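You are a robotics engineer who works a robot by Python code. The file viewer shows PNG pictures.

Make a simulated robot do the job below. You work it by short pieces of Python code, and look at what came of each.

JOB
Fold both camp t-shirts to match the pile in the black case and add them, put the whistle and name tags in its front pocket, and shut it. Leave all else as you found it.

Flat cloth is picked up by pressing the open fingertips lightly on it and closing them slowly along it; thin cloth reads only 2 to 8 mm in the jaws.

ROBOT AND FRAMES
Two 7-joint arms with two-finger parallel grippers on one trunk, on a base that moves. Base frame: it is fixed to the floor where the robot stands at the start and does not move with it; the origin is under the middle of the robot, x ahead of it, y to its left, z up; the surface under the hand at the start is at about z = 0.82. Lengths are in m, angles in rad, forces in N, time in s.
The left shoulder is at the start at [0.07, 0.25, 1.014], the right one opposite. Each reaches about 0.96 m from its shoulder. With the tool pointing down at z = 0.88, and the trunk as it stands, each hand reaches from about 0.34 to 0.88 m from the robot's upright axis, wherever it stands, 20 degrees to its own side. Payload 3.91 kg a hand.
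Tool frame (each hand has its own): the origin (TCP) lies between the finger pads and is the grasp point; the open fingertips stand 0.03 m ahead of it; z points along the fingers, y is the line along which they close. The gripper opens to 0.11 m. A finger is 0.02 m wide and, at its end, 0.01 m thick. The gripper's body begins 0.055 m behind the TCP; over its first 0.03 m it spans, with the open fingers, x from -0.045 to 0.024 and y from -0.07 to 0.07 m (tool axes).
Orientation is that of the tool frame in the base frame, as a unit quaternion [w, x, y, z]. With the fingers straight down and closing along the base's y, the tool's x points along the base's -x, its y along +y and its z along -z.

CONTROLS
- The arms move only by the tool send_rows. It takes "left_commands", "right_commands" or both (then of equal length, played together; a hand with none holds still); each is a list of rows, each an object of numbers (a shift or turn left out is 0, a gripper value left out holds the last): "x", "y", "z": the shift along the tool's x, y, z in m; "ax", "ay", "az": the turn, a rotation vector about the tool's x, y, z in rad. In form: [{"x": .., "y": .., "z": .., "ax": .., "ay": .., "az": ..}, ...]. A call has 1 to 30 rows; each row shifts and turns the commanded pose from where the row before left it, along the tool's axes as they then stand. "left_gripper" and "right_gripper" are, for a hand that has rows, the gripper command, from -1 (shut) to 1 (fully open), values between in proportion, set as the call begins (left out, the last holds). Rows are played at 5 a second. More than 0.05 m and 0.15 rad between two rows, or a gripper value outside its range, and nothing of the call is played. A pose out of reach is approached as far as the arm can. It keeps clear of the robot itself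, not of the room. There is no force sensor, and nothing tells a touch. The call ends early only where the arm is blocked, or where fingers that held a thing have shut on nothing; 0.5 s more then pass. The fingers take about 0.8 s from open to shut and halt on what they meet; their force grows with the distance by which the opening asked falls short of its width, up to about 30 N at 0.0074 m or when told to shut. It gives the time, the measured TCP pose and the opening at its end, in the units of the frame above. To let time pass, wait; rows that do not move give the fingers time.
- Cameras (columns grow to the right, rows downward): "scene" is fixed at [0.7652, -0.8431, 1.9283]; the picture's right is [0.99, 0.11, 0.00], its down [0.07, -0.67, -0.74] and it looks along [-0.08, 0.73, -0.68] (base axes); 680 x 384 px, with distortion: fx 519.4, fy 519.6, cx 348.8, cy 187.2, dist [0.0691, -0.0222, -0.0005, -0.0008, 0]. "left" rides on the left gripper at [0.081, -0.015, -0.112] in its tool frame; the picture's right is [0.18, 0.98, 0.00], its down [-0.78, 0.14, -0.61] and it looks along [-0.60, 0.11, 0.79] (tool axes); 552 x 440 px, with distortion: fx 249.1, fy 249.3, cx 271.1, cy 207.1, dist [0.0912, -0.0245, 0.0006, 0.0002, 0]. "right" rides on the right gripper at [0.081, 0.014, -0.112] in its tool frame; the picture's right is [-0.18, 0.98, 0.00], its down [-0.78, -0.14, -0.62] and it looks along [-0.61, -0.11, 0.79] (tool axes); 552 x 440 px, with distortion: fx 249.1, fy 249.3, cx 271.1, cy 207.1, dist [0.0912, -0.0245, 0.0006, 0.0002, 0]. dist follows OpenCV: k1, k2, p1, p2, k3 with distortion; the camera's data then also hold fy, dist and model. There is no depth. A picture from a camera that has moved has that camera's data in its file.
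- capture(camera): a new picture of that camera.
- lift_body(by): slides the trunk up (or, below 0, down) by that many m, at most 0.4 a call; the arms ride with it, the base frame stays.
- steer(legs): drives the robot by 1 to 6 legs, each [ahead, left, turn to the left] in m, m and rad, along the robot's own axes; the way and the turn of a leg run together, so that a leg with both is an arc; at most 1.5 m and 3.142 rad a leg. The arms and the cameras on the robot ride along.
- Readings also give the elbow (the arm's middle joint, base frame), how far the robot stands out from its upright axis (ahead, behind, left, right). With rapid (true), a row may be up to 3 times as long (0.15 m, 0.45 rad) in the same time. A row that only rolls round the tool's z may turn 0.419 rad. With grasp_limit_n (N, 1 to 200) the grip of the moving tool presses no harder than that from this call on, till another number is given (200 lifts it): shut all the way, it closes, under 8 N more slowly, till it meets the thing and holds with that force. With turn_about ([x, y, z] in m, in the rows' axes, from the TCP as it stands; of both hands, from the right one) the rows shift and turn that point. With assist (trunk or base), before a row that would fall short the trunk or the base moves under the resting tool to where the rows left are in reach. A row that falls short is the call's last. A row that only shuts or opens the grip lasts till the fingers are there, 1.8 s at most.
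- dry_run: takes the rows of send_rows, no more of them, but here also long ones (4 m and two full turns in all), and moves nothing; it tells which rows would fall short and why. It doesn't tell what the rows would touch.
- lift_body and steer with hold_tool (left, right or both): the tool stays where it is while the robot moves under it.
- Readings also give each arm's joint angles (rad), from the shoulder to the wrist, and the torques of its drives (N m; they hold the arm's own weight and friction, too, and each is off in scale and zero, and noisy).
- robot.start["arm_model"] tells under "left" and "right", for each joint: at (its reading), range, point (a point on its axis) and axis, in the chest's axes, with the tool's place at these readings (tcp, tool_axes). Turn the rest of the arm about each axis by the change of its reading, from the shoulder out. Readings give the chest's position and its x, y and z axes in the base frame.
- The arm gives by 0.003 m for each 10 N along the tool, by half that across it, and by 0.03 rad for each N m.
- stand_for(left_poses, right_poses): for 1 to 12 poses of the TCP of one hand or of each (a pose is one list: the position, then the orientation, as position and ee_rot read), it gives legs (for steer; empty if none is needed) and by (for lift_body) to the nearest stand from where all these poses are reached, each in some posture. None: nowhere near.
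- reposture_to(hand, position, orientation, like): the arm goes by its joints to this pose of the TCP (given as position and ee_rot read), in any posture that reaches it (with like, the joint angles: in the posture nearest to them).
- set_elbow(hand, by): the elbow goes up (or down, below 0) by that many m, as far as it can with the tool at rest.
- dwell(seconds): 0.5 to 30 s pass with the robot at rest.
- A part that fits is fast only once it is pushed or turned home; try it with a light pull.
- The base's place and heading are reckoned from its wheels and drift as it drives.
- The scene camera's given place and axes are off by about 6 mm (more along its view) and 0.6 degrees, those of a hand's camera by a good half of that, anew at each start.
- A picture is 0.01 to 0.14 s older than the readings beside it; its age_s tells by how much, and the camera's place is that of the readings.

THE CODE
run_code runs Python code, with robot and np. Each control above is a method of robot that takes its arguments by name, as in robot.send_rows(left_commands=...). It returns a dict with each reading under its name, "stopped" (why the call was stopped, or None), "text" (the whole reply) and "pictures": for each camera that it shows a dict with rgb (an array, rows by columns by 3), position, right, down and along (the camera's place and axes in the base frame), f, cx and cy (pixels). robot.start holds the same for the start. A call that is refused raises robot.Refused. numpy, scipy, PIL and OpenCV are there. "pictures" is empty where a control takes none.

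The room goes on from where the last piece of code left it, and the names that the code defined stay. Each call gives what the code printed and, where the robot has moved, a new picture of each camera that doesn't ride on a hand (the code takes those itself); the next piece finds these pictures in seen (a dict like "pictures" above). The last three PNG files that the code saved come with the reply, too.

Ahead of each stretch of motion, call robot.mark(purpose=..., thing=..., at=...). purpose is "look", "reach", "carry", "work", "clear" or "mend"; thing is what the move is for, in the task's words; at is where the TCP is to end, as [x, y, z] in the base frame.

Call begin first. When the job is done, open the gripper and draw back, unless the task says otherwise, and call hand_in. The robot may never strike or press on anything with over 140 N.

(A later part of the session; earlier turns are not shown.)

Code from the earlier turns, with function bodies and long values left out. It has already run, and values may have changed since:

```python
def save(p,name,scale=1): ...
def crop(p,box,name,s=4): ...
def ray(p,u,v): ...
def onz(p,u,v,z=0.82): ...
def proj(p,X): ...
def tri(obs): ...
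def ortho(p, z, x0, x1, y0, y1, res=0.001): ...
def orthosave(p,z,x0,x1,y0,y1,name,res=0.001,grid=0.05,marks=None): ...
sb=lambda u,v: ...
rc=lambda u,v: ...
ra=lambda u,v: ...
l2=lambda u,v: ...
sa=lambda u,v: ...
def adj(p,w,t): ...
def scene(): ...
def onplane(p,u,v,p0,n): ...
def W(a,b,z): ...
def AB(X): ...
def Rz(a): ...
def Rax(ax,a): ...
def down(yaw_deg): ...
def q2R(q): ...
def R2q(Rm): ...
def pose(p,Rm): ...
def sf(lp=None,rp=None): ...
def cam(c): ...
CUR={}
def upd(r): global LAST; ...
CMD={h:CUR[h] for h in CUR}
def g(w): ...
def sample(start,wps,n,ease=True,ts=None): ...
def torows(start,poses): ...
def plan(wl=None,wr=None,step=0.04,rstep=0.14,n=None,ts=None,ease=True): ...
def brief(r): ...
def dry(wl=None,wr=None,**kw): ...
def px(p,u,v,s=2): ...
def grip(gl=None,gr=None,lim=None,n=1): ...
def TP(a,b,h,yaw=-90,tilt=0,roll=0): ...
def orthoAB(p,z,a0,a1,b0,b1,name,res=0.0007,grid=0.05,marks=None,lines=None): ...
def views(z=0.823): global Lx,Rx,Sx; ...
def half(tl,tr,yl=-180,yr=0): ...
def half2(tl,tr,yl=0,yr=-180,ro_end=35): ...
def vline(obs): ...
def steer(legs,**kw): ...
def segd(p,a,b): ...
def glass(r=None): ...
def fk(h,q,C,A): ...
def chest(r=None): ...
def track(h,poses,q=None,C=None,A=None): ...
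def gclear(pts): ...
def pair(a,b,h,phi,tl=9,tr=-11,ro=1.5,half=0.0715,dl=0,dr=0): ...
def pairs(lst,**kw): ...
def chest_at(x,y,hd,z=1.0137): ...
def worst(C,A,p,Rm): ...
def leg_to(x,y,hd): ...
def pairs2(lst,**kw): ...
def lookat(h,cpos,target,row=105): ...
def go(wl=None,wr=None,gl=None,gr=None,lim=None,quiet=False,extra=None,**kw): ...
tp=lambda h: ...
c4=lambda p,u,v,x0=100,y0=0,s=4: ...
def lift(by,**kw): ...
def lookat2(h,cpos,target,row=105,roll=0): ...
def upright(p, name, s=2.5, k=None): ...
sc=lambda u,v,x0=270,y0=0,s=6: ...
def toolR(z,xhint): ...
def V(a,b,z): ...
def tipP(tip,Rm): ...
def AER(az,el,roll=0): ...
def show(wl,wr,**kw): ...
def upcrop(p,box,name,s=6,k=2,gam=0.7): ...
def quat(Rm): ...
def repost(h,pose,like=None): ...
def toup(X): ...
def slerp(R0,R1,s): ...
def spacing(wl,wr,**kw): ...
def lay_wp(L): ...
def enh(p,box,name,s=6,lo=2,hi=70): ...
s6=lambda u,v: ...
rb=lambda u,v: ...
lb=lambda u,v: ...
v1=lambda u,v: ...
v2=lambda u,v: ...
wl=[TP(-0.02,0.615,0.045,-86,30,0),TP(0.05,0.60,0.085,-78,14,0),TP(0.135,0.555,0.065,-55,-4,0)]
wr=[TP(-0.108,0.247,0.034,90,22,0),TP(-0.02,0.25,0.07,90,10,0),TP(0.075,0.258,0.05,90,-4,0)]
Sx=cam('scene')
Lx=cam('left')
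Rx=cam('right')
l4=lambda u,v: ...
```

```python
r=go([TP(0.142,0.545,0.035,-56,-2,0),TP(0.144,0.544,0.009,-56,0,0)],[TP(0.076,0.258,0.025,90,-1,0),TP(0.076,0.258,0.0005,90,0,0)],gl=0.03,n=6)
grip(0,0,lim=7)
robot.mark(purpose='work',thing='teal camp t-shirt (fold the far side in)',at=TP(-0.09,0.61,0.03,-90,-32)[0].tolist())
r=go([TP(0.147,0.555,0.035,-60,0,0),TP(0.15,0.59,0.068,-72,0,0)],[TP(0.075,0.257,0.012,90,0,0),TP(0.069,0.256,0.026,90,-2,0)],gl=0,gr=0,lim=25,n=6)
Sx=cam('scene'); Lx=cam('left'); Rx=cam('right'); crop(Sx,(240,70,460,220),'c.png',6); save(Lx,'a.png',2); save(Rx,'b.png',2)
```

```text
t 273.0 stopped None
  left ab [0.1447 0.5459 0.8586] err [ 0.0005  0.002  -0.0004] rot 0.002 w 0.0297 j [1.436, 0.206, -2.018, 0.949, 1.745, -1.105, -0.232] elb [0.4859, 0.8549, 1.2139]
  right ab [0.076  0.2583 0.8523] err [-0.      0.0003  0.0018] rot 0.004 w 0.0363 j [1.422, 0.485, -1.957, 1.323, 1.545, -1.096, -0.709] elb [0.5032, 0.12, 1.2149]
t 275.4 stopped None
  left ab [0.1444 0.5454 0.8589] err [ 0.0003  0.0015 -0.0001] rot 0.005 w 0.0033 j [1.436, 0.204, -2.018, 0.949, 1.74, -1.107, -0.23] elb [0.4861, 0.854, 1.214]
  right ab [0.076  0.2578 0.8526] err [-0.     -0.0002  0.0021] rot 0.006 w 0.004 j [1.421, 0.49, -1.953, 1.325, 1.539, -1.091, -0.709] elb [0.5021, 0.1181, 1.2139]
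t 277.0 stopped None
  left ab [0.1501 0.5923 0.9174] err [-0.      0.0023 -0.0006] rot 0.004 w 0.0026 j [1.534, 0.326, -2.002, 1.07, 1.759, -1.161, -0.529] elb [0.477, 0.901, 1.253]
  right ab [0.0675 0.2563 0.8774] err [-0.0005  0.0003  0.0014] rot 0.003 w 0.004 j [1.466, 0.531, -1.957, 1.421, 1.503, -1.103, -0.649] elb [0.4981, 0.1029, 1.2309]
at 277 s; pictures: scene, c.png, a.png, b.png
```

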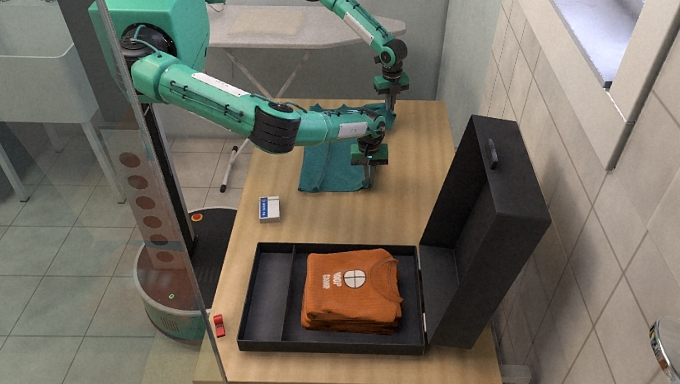

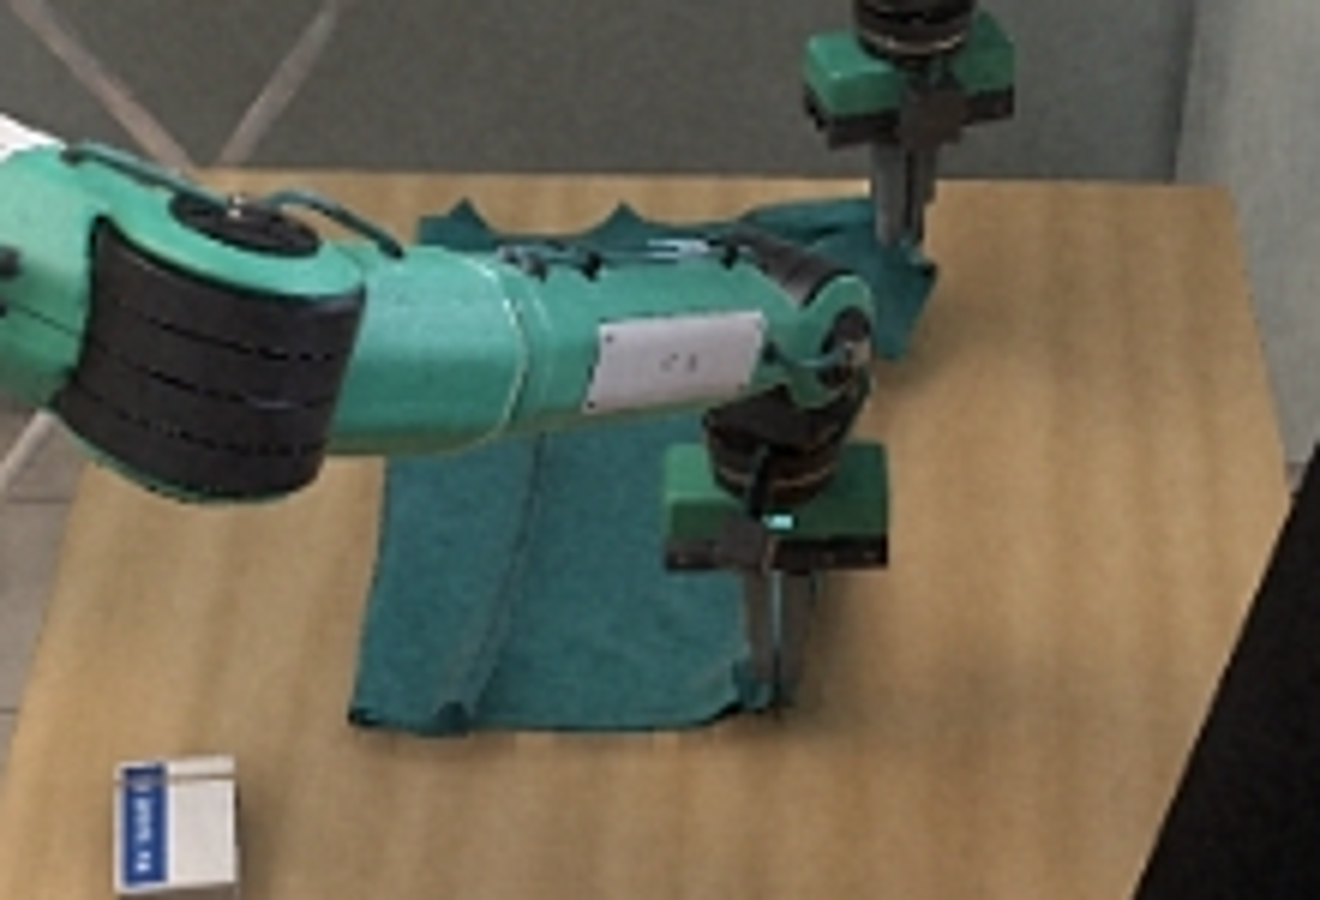

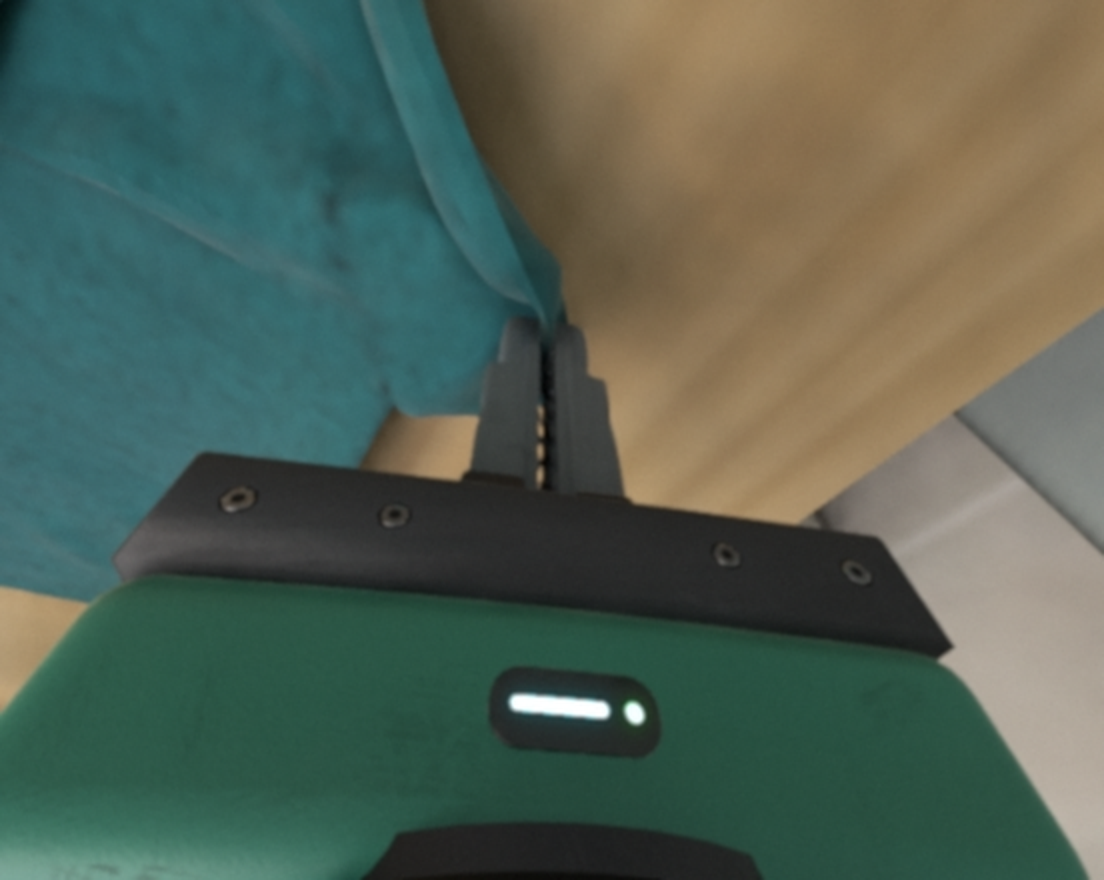

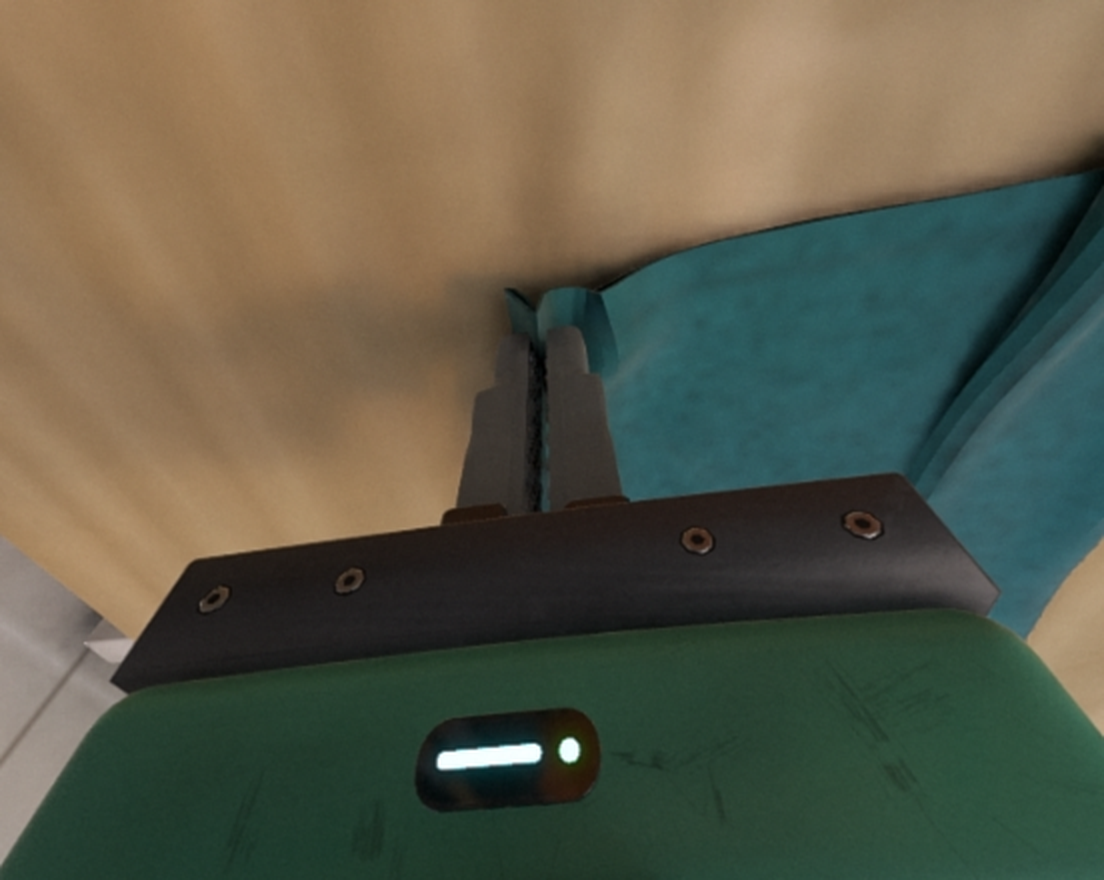

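```python
wl=[TP(0.112,0.606,0.108,-82,-5,0),TP(0.046,0.61,0.127,-88,-13,0),TP(-0.032,0.612,0.10,-92,-23,0),TP(-0.081,0.613,0.034,-94,-32,0)]
wr=[TP(0.058,0.255,0.036,90,-5,0),TP(0.038,0.254,0.044,90,-11,0),TP(0.016,0.253,0.037,90,-18,0),TP(0.003,0.252,0.02,90,-24,0)]
dry(wl,wr)
r=go(wl,wr,n=15)
Sx=cam('scene'); Lx=cam('left'); Rx=cam('right'); crop(Sx,(240,70,460,220),'c.png',6); save(Lx,'a.png',2); save(Rx,'b.png',2)
```

```text
10 rows: every row is in reach
t 280.8 stopped None
  left ab [-0.096   0.6145  0.8786] err [ 0.0008  0.0016 -0.0008] rot 0.007 w 0.0026 j [1.468, 0.681, -2.21, 2.168, 0.45, -1.187, 0.283] elb [0.402, 1.025, 1.2312]
  right ab [-0.0098  0.2528  0.8686] err [-0.0007  0.0008  0.0012] rot 0.003 w 0.0036 j [1.454, 0.695, -2.068, 1.881, 0.794, -0.99, -0.042] elb [0.4649, 0.0451, 1.2288]
at 281 s; pictures: scene, c.png, a.png, b.png
```

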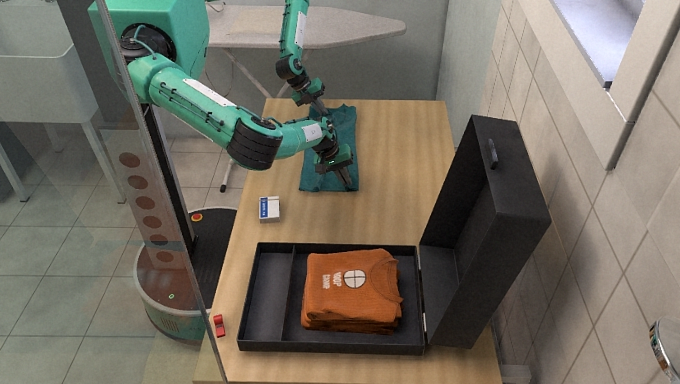

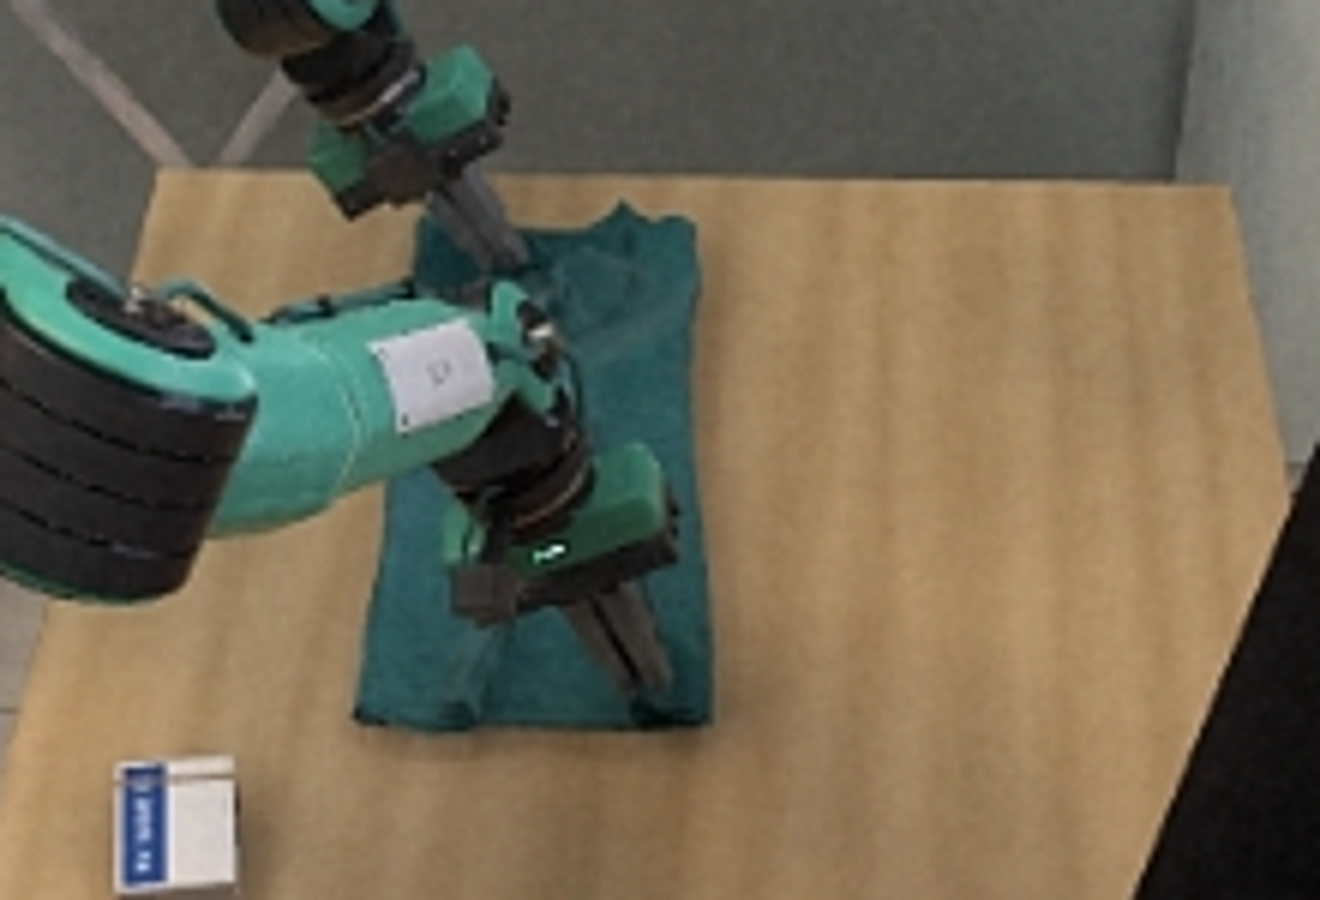

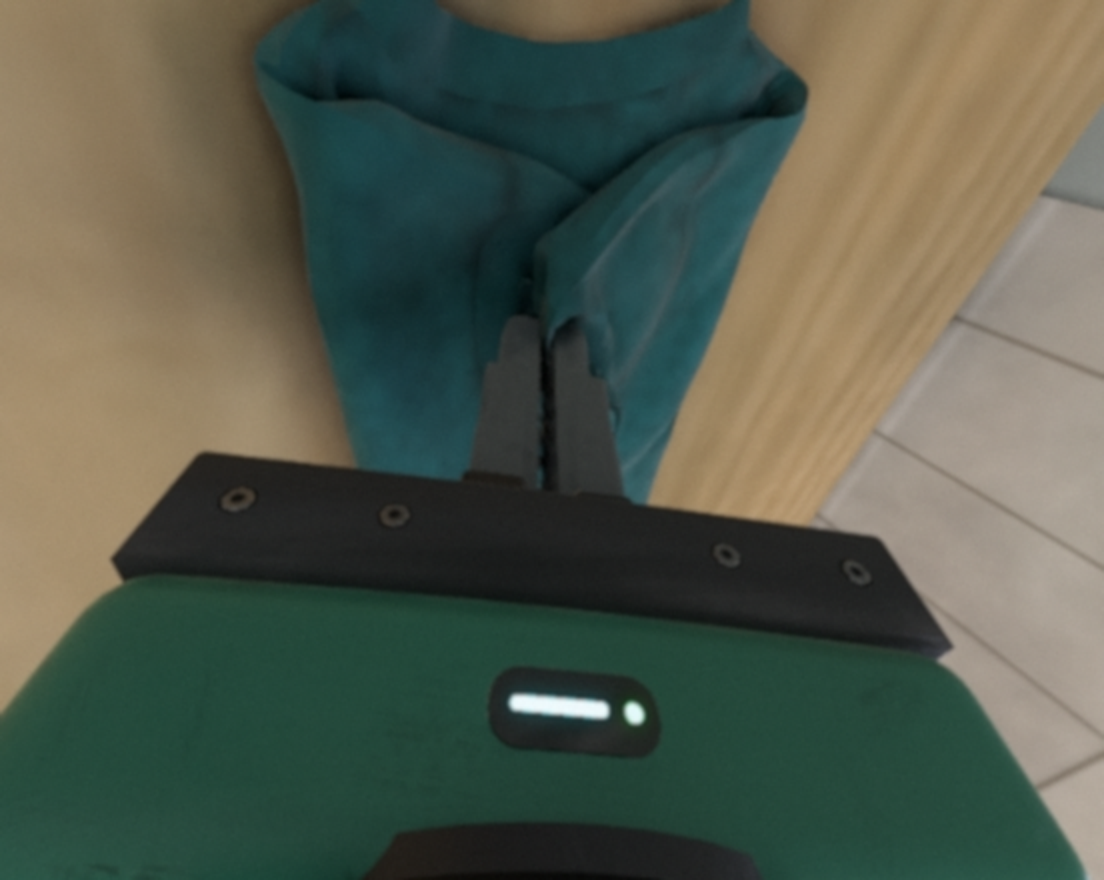

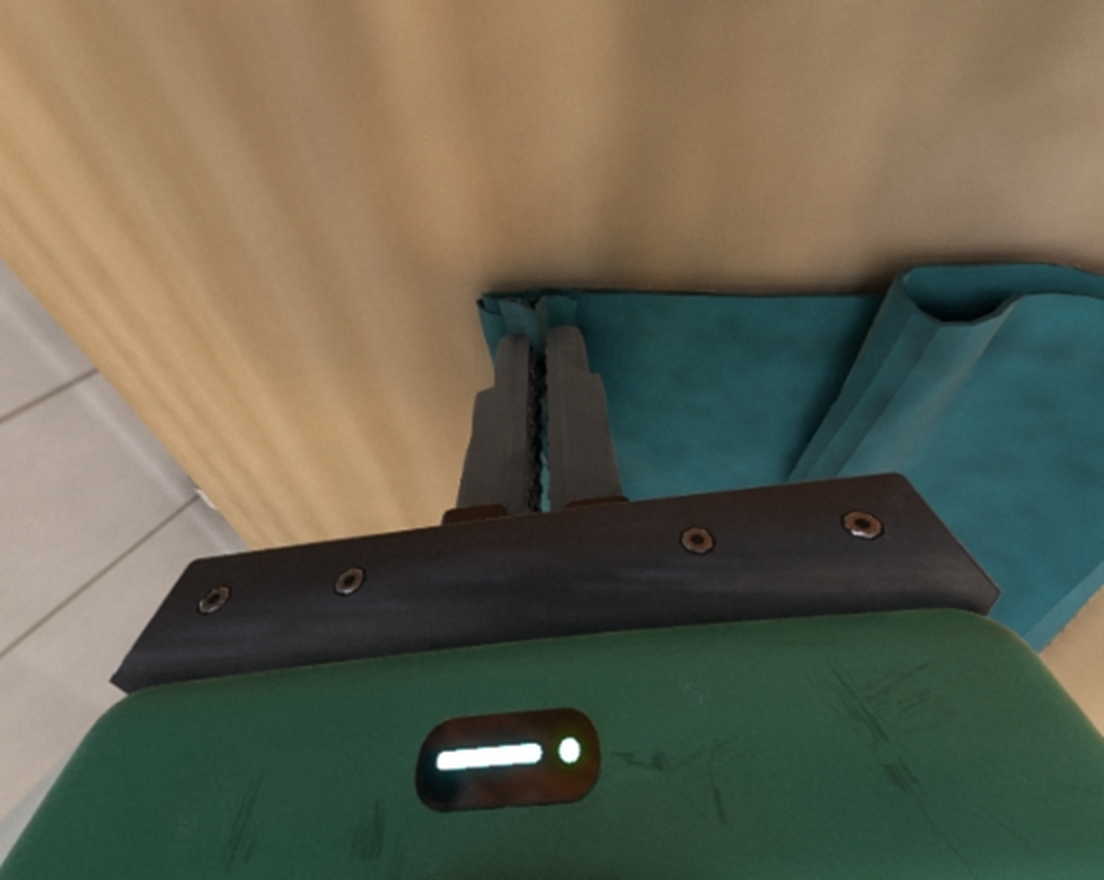

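```python
for nm,o in (('hemN',s6(353,715)),('hemF',s6(713,718)),('midN',s6(384,500)),('midF',s6(698,500)),('armF',s6(692,380)),('topN',s6(416,240)),('topF',s6(698,240)),('L topN',px(Lx,257,62)),('L topF',px(Lx,807,97)),('L midN',px(Lx,310,280)),('L midF',px(Lx,715,330)),('R hemF',px(Rx,478,303))):
    print(nm,AB(onz(*o,0.828)),AB(onz(*o,0.834)))
```

```text
hemN [-0.1538  0.2388  0.828 ] [-0.1528  0.2323  0.834 ]
hemF [0.0336 0.2422 0.828 ] [0.0336 0.2357 0.834 ]
midN [-0.1535  0.4173  0.828 ] [-0.1525  0.4099  0.834 ]
midF [0.0231 0.423  0.828 ] [0.0231 0.4155 0.834 ]
armF [0.0178 0.5357 0.828 ] [0.0179 0.5276 0.834 ]
topN [-0.1564  0.6754  0.828 ] [-0.1554  0.6666  0.834 ]
topF [0.0192 0.6814 0.828 ] [0.0192 0.6725 0.834 ]
L topN [-0.1428  0.6821  0.828 ] [-0.1436  0.6828  0.834 ]
L topF [0.0451 0.681  0.828 ] [0.0362 0.6817 0.834 ]
L midN [-0.1416  0.6353  0.828 ] [-0.1425  0.6379  0.834 ]
L midF [0.0419 0.5836 0.828 ] [0.0332 0.5885 0.834 ]
R hemF [0.0318 0.2455 0.828 ] [0.0273 0.2423 0.834 ]
at 281 s; pictures: none, as the robot has not moved
```

```python
grip(0.028,0.028)
wl=[TP(-0.108,0.613,0.052,-94,-30,0),TP(-0.08,0.62,0.10,-120,-14,0),TP(-0.005,0.605,0.095,-160,0,0),TP(0.016,0.585,0.07,-180,4,0)]
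wr=[TP(-0.024,0.252,0.035,90,-22,0),TP(-0.07,0.30,0.09,70,-12,0),TP(-0.13,0.45,0.095,28,-5,0),TP(-0.132,0.585,0.07,0,-3,0)]
show(wl,wr)
robot.mark(purpose='reach',thing='teal camp t-shirt (shoulder corners)',at=TP(0.016,0.662,0.0,-180,4)[0].tolist())
r=go(wl,wr,gl=0.034,gr=0.034,n=15)
if not r['stopped']: r=steer([[-0.004,0.075,0]])
Sx=cam('scene'); Lx=cam('left'); Rx=cam('right'); crop(Sx,(240,70,460,220),'c.png',6); orthoAB(Lx,0.83,-0.12,0.1,0.56,0.78,'a.png',0.00025); orthoAB(Rx,0.83,-0.22,0.0,0.56,0.78,'b.png',0.00025)
```

```text
t 281.6 stopped None
  left ab [-0.0958  0.6149  0.879 ] err [ 0.0009  0.002  -0.0004] rot 0.003 w 0.0277 j [1.468, 0.682, -2.208, 2.168, 0.449, -1.192, 0.288] elb [0.402, 1.025, 1.2312]
  right ab [-0.0096  0.2524  0.8686] err [-0.0005  0.0004  0.0012] rot 0.003 w 0.0277 j [1.454, 0.696, -2.068, 1.881, 0.796, -0.988, -0.044] elb [0.4651, 0.0441, 1.2291]
  left [ 1.79  0.66 -2.27  2.14  1.1  -1.   -0.43] elb [0.41 1.02 1.33] res 0.000
  left [ 1.8   0.54 -2.27  1.8   1.62 -0.94 -1.49] elb [0.43 0.98 1.34] res 0.000
  left [ 1.69  0.44 -2.2   1.56  1.77 -1.04 -2.12] elb [0.46 0.94 1.31] res 0.000
  right [ 1.5   0.63 -1.91  2.05  1.13 -1.25  0.41] elb [0.48 0.07 1.25] res 0.000
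  right [ 1.38  0.31 -1.76  1.94  1.22 -1.42  1.2 ] elb [0.52 0.19 1.2 ] res 0.000
  right [ 1.28 -0.01 -1.71  1.62  1.22 -1.46  1.66] elb [0.52 0.32 1.16] res 0.000
  glass 0.358
16 rows: every row is in reach
t 285.9 stopped None
  left ab [0.0186 0.5878 0.9191] err [ 0.0003  0.0028 -0.0008] rot 0.005 w 0.0337 j [1.623, 0.485, -2.086, 1.574, 1.684, -1.11, -2.1] elb [0.45, 0.9599, 1.2861]
  right ab [-0.1327  0.5856  0.9205] err [0.0009 0.0007 0.0005] rot 0.002 w 0.0337 j [1.278, -0.009, -1.703, 1.628, 1.21, -1.466, 1.669] elb [0.514, 0.3152, 1.1581]
t 287.4 stopped None
  left ab [0.0149 0.6647 0.9191] err [0. 0. 0.] rot 0.000 w 0.0337 j [1.623, 0.487, -2.087, 1.574, 1.684, -1.11, -2.101] elb [0.4411, 1.0341, 1.286]
  right ab [-0.1367  0.6624  0.9204] err [0. 0. 0.] rot 0.000 w 0.0337 j [1.278, -0.01, -1.703, 1.628, 1.21, -1.468, 1.669] elb [0.5042, 0.3901, 1.1581]
[0.0387, 0.581, 0.067]
at 287 s; pictures: scene, c.png, a.png, b.png
```

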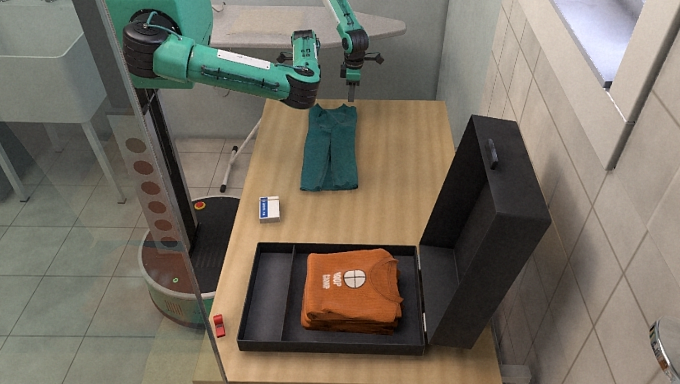

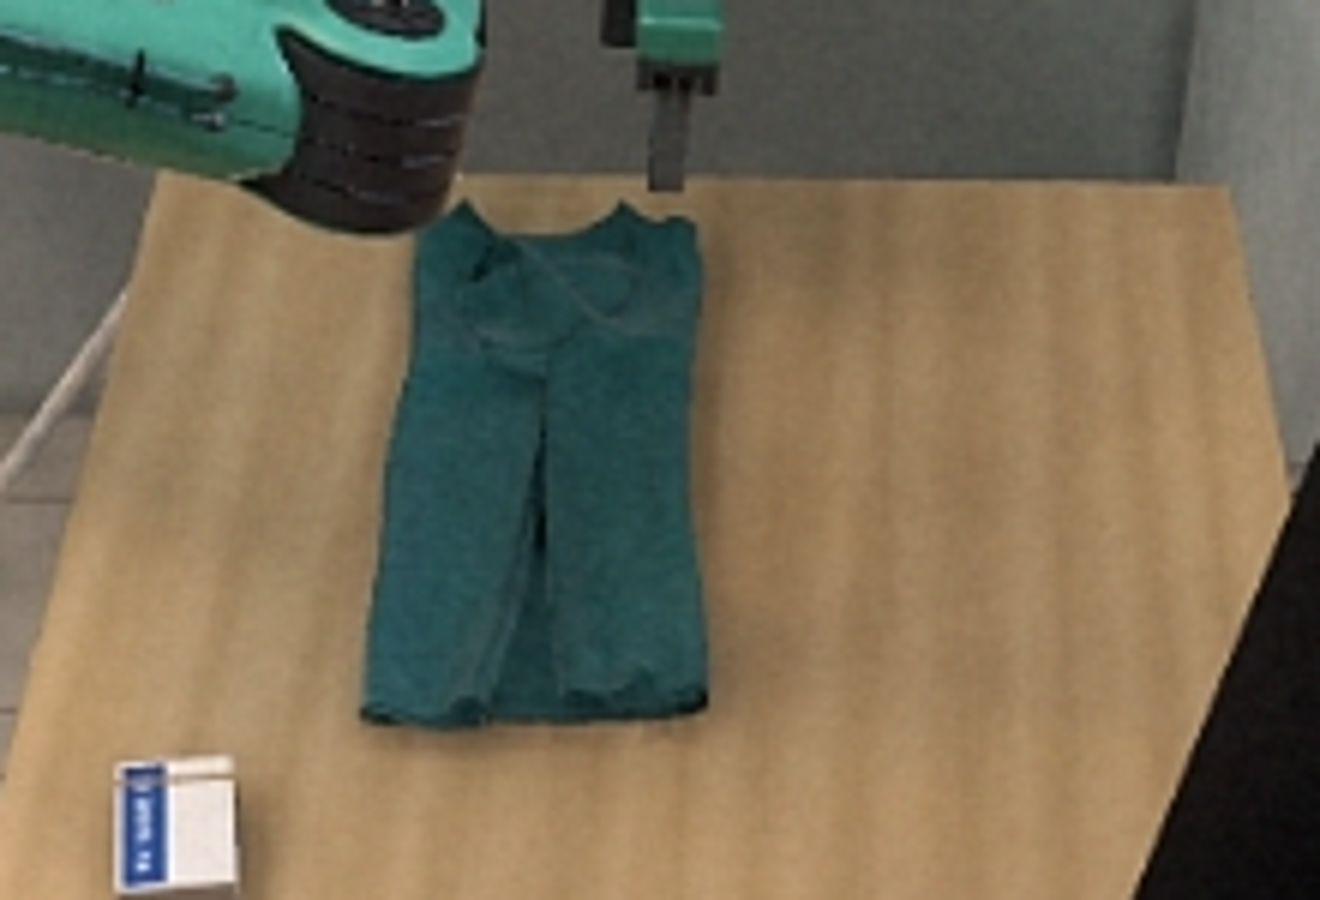

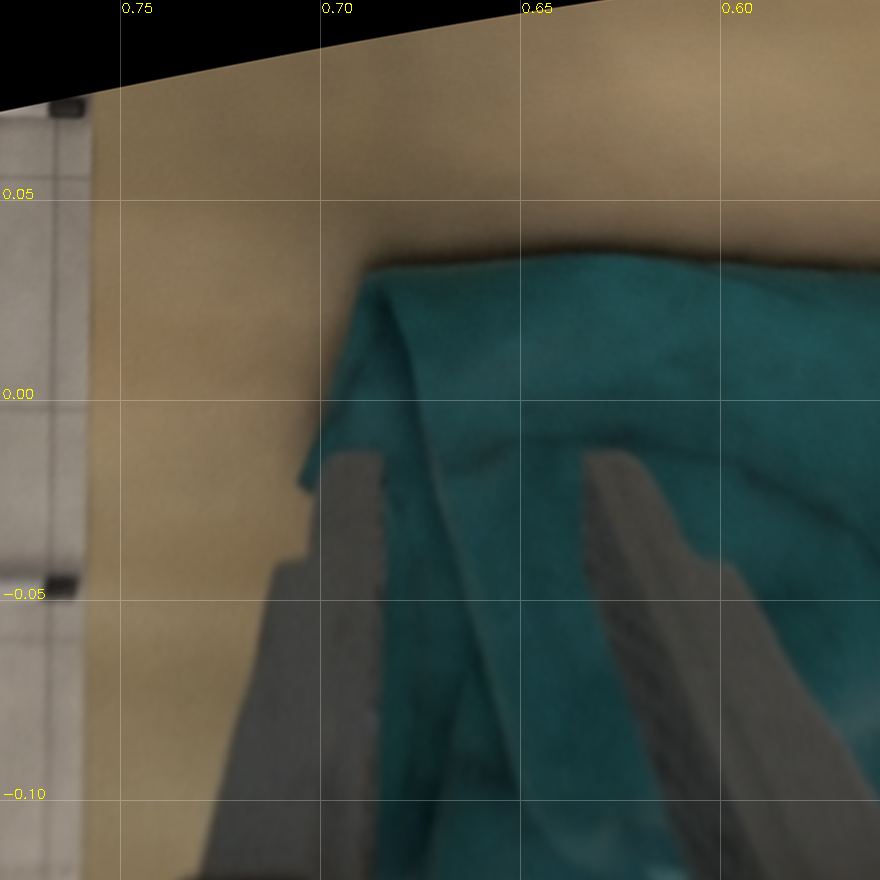

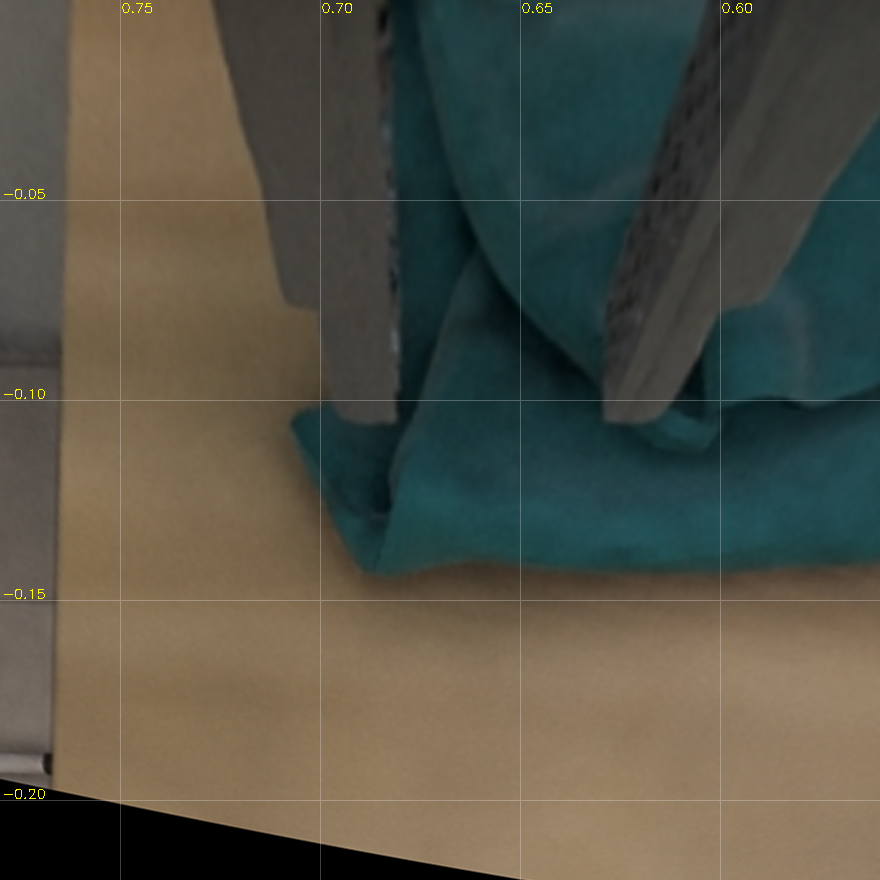

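```python
r=go([TP(0.017,0.669,0.03,-180,3,-2),TP(0.017,0.669,0.0025,-180,3,-3)],[TP(-0.128,0.672,0.03,0,-3,-2),TP(-0.128,0.672,0.0015,0,-3,-3)],n=6)
print(CUR['left'][0][2]-CMD['left'][0][2],CUR['right'][0][2]-CMD['right'][0][2])
```

```text
t 289.0 stopped None
  left ab [0.019  0.668  0.8549] err [ 0.0006 -0.0026  0.0025] rot 0.007 w 0.0337 j [1.506, 0.482, -2.1, 1.494, 1.627, -0.99, -2.136] elb [0.441, 1.0319, 1.244]
  right ab [-0.1298  0.6712  0.8545] err [-0.0001 -0.0024  0.0031] rot 0.010 w 0.0337 j [1.19, -0.075, -1.773, 1.464, 1.143, -1.417, 1.613] elb [0.4881, 0.4139, 1.1262]
0.002482171569476055 0.0030821715694761
at 289 s; pictures: scene
```

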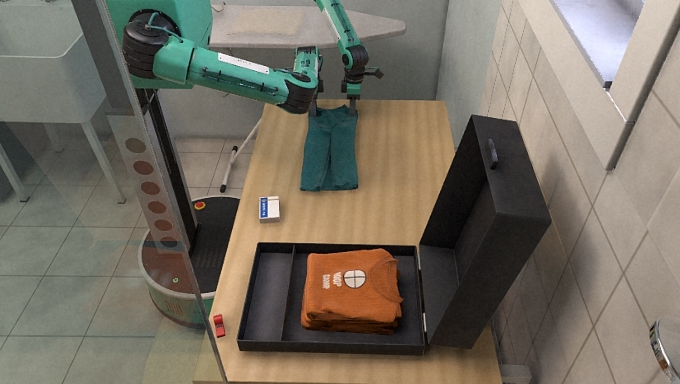

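```python
grip(0,0,lim=8)
def hf(L): return [TP(0.017,b,h,-180,3,ro) for b,h,ro in L],[TP(-0.128,b+0.002,h,0,-3,ro) for b,h,ro in L]
wl,wr=hf([(0.657,0.05,-3),(0.612,0.118,0),(0.545,0.16,6)])
robot.mark(purpose='work',thing='teal camp t-shirt (fold in half)',at=TP(0.017,0.284,0.03,-180,3,30)[0].tolist())
r=go(wl,wr,gl=0,gr=0,lim=28,n=11)
Sx=cam('scene'); Lx=cam('left'); Rx=cam('right'); crop(Sx,(240,50,460,220),'c.png',6); save(Lx,'a.png',2); save(Rx,'b.png',2)
```

```text
t 291.8 stopped None
  left ab [0.0189 0.6677 0.8553] err [ 0.0006 -0.0029  0.0029] rot 0.006 w 0.0036 j [1.503, 0.485, -2.093, 1.494, 1.628, -0.991, -2.142] elb [0.4399, 1.0329, 1.2432]
  right ab [-0.1299  0.6712  0.8546] err [-0.0002 -0.0024  0.0032] rot 0.006 w 0.0089 j [1.19, -0.08, -1.773, 1.459, 1.147, -1.426, 1.609] elb [0.4882, 0.4151, 1.126]
t 294.9 stopped None
  left ab [0.0187 0.5378 1.0101] err [ 0.0004 -0.0041  0.0003] rot 0.005 w 0.0033 j [1.735, 0.211, -2.004, 1.473, 1.789, -1.309, -1.944] elb [0.477, 0.9308, 1.3328]
  right ab [-0.1294  0.5406  1.0099] err [ 0.0004 -0.0032  0.0001] rot 0.005 w 0.0033 j [1.368, 0.346, -1.571, 1.981, 1.304, -1.484, 1.623] elb [0.5071, 0.248, 1.2001]
at 295 s; pictures: scene, c.png, a.png, b.png
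```

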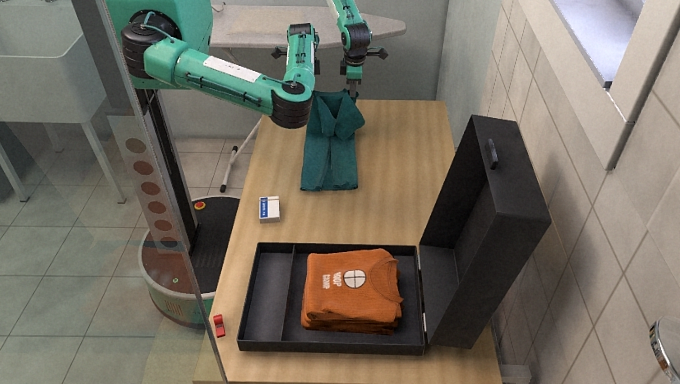

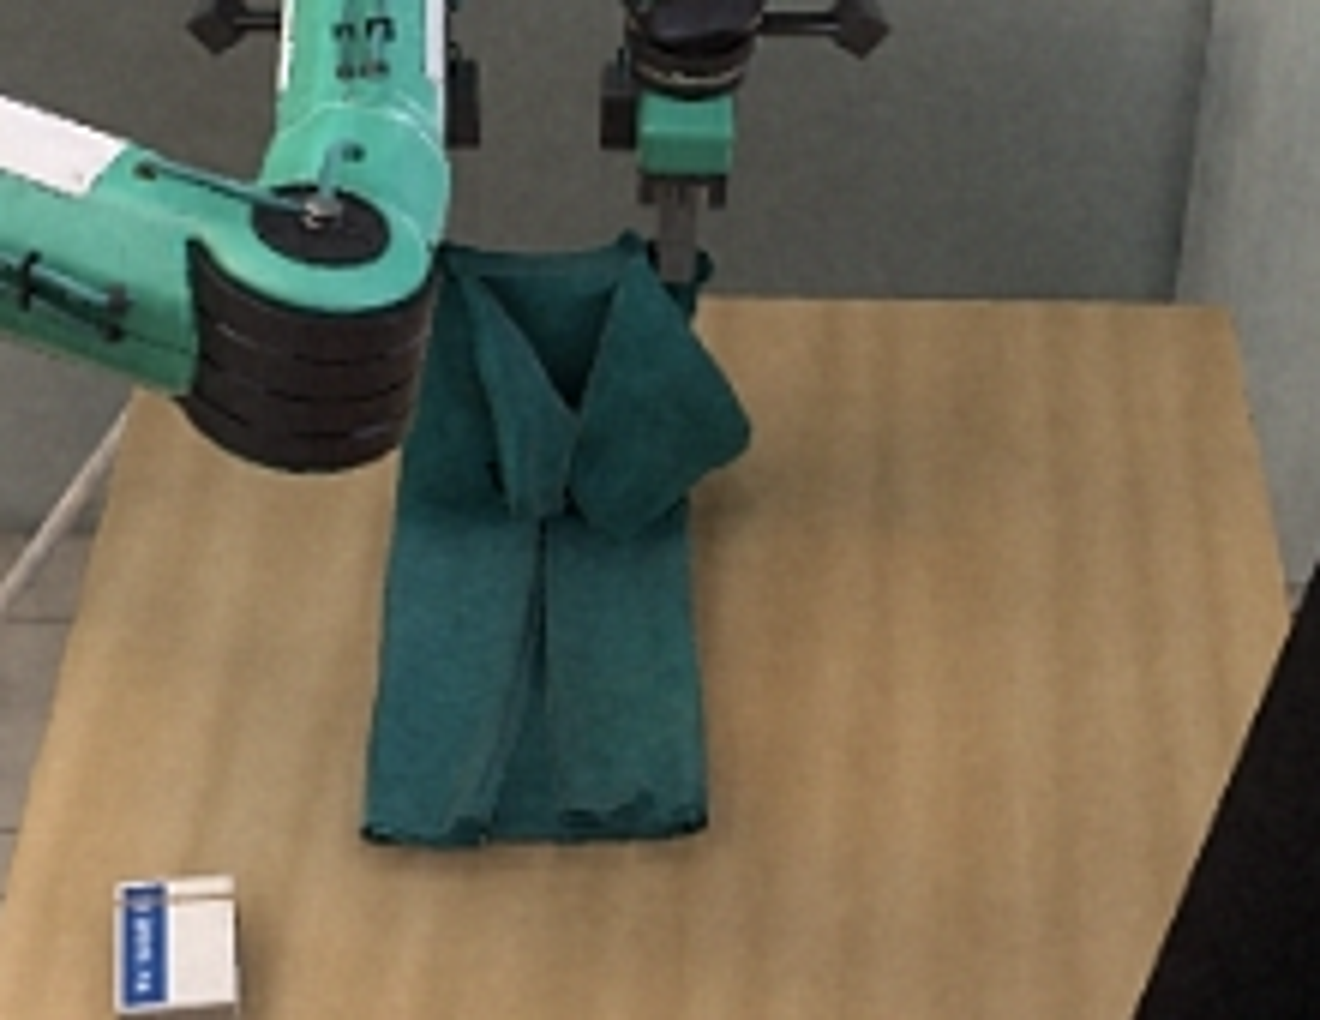

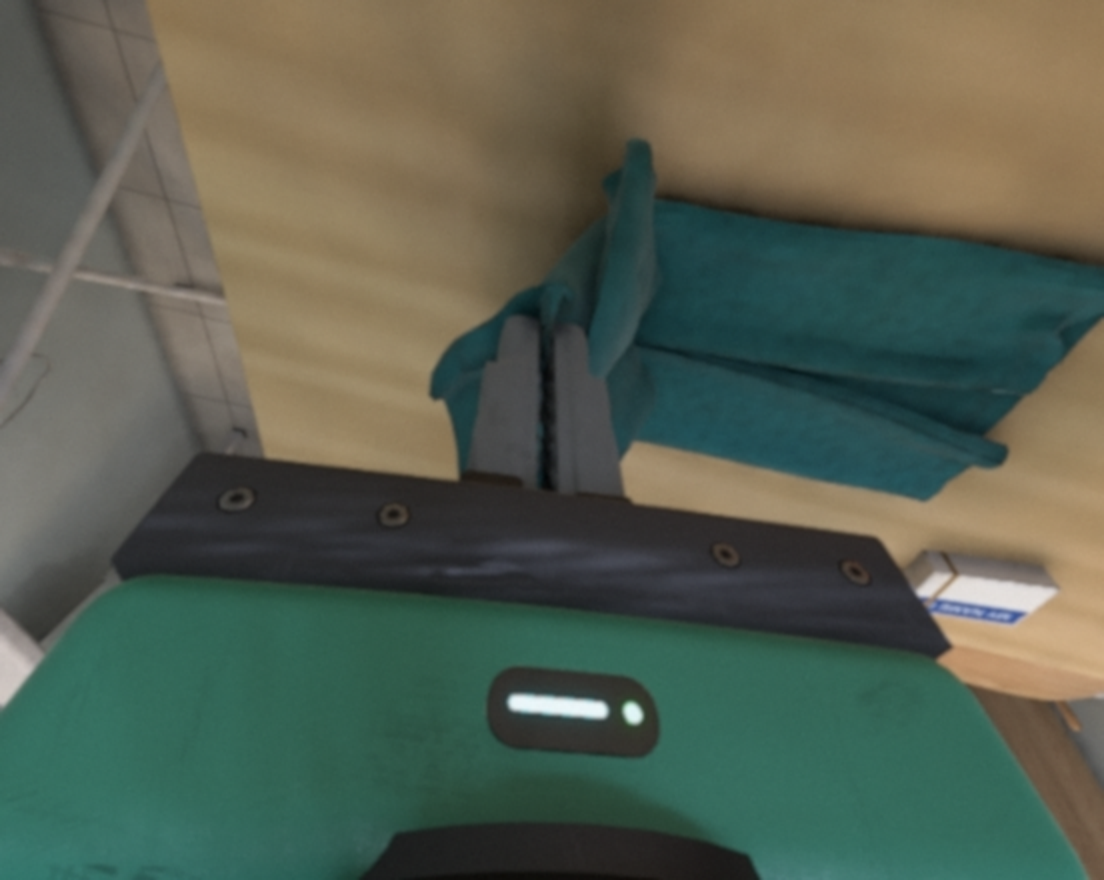

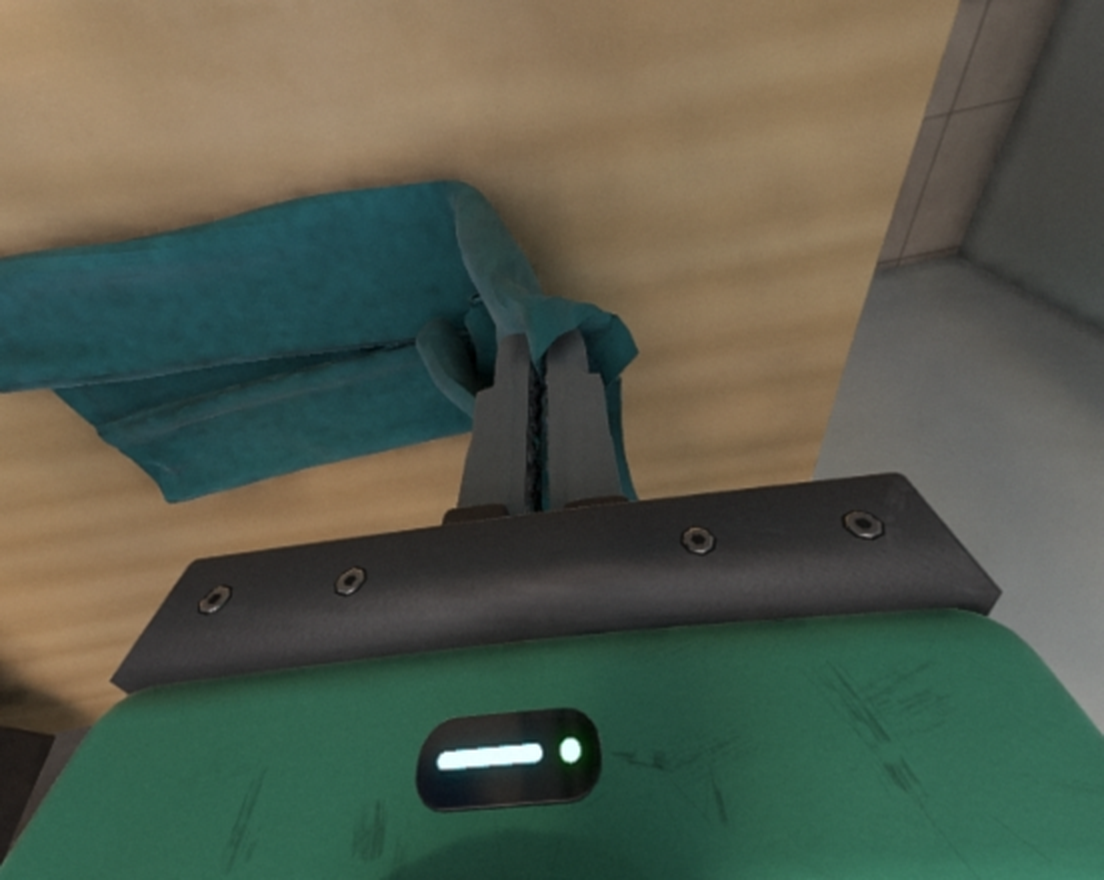

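```python
wl,wr=hf([(0.615,0.112,-2),(0.655,0.055,-10),(0.669,0.018,-14)])
dry(wl,wr)
robot.mark(purpose='mend',thing='teal camp t-shirt (lay back, turn the far sleeve in)',at=wl[-1][0].tolist())
r=go(wl,wr,n=11)
grip(0.026,0.026)
wl=[TP(0.018,0.685,0.045,-178,3,-12),TP(0.035,0.66,0.09,-150,0,-4),TP(0.05,0.58,0.08,-110,0,0)]
wr=[TP(-0.128,0.68,0.048,0,-3,-10),TP(-0.135,0.62,0.095,0,-3,-2),TP(-0.14,0.40,0.09,0,-3,0)]
r=go(wl,wr,gl=0.034,gr=0.034,n=12)
Sx=cam('scene'); Lx=cam('left'); Rx=cam('right'); crop(Sx,(240,70,460,220),'c.png',6); save(Lx,'a.png',2); orthoAB(Lx,0.835,-0.18,0.12,0.44,0.72,'b.png',0.0003)
```

```text
7 rows: every row is in reach
t 299.0 stopped None
  left ab [0.0187 0.6747 0.8675] err [ 0.0002 -0.0015  0.0004] rot 0.006 w 0.0033 j [1.47, 0.595, -2.009, 1.529, 1.719, -0.913, -2.29] elb [0.416, 1.07, 1.2329]
  right ab [-0.1289  0.6774  0.8667] err [ 0.0007 -0.0008 -0.0004] rot 0.004 w 0.0033 j [1.239, -0.188, -1.812, 1.349, 1.237, -1.578, 1.6] elb [0.484, 0.458, 1.1448]
t 304.8 stopped None
  left ab [0.0193 0.6729 0.8675] err [ 0.0009 -0.0033  0.0004] rot 0.006 w 0.0261 j [1.468, 0.592, -2.007, 1.525, 1.719, -0.913, -2.292] elb [0.417, 1.0688, 1.232]
  right ab [-0.1293  0.6772  0.8667] err [ 0.0004 -0.001  -0.0004] rot 0.005 w 0.0264 j [1.241, -0.19, -1.815, 1.354, 1.23, -1.578, 1.606] elb [0.484, 0.458, 1.1448]
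t 308.4 stopped None
  left ab [0.0495 0.5768 0.9308] err [-0.0002 -0.0032  0.0008] rot 0.006 w 0.0343 j [1.634, 0.281, -2.084, 1.419, 1.71, -1.093, -0.82] elb [0.4739, 0.9579, 1.2909]
  right ab [-0.1419  0.3974  0.939 ] err [-0.0001 -0.0027 -0.001 ] rot 0.006 w 0.0343 j [1.328, 0.67, -1.731, 2.128, 1.18, -1.405, 1.494] elb [0.455, 0.1279, 1.195]
at 308 s; pictures: scene, c.png, a.png, b.png
```

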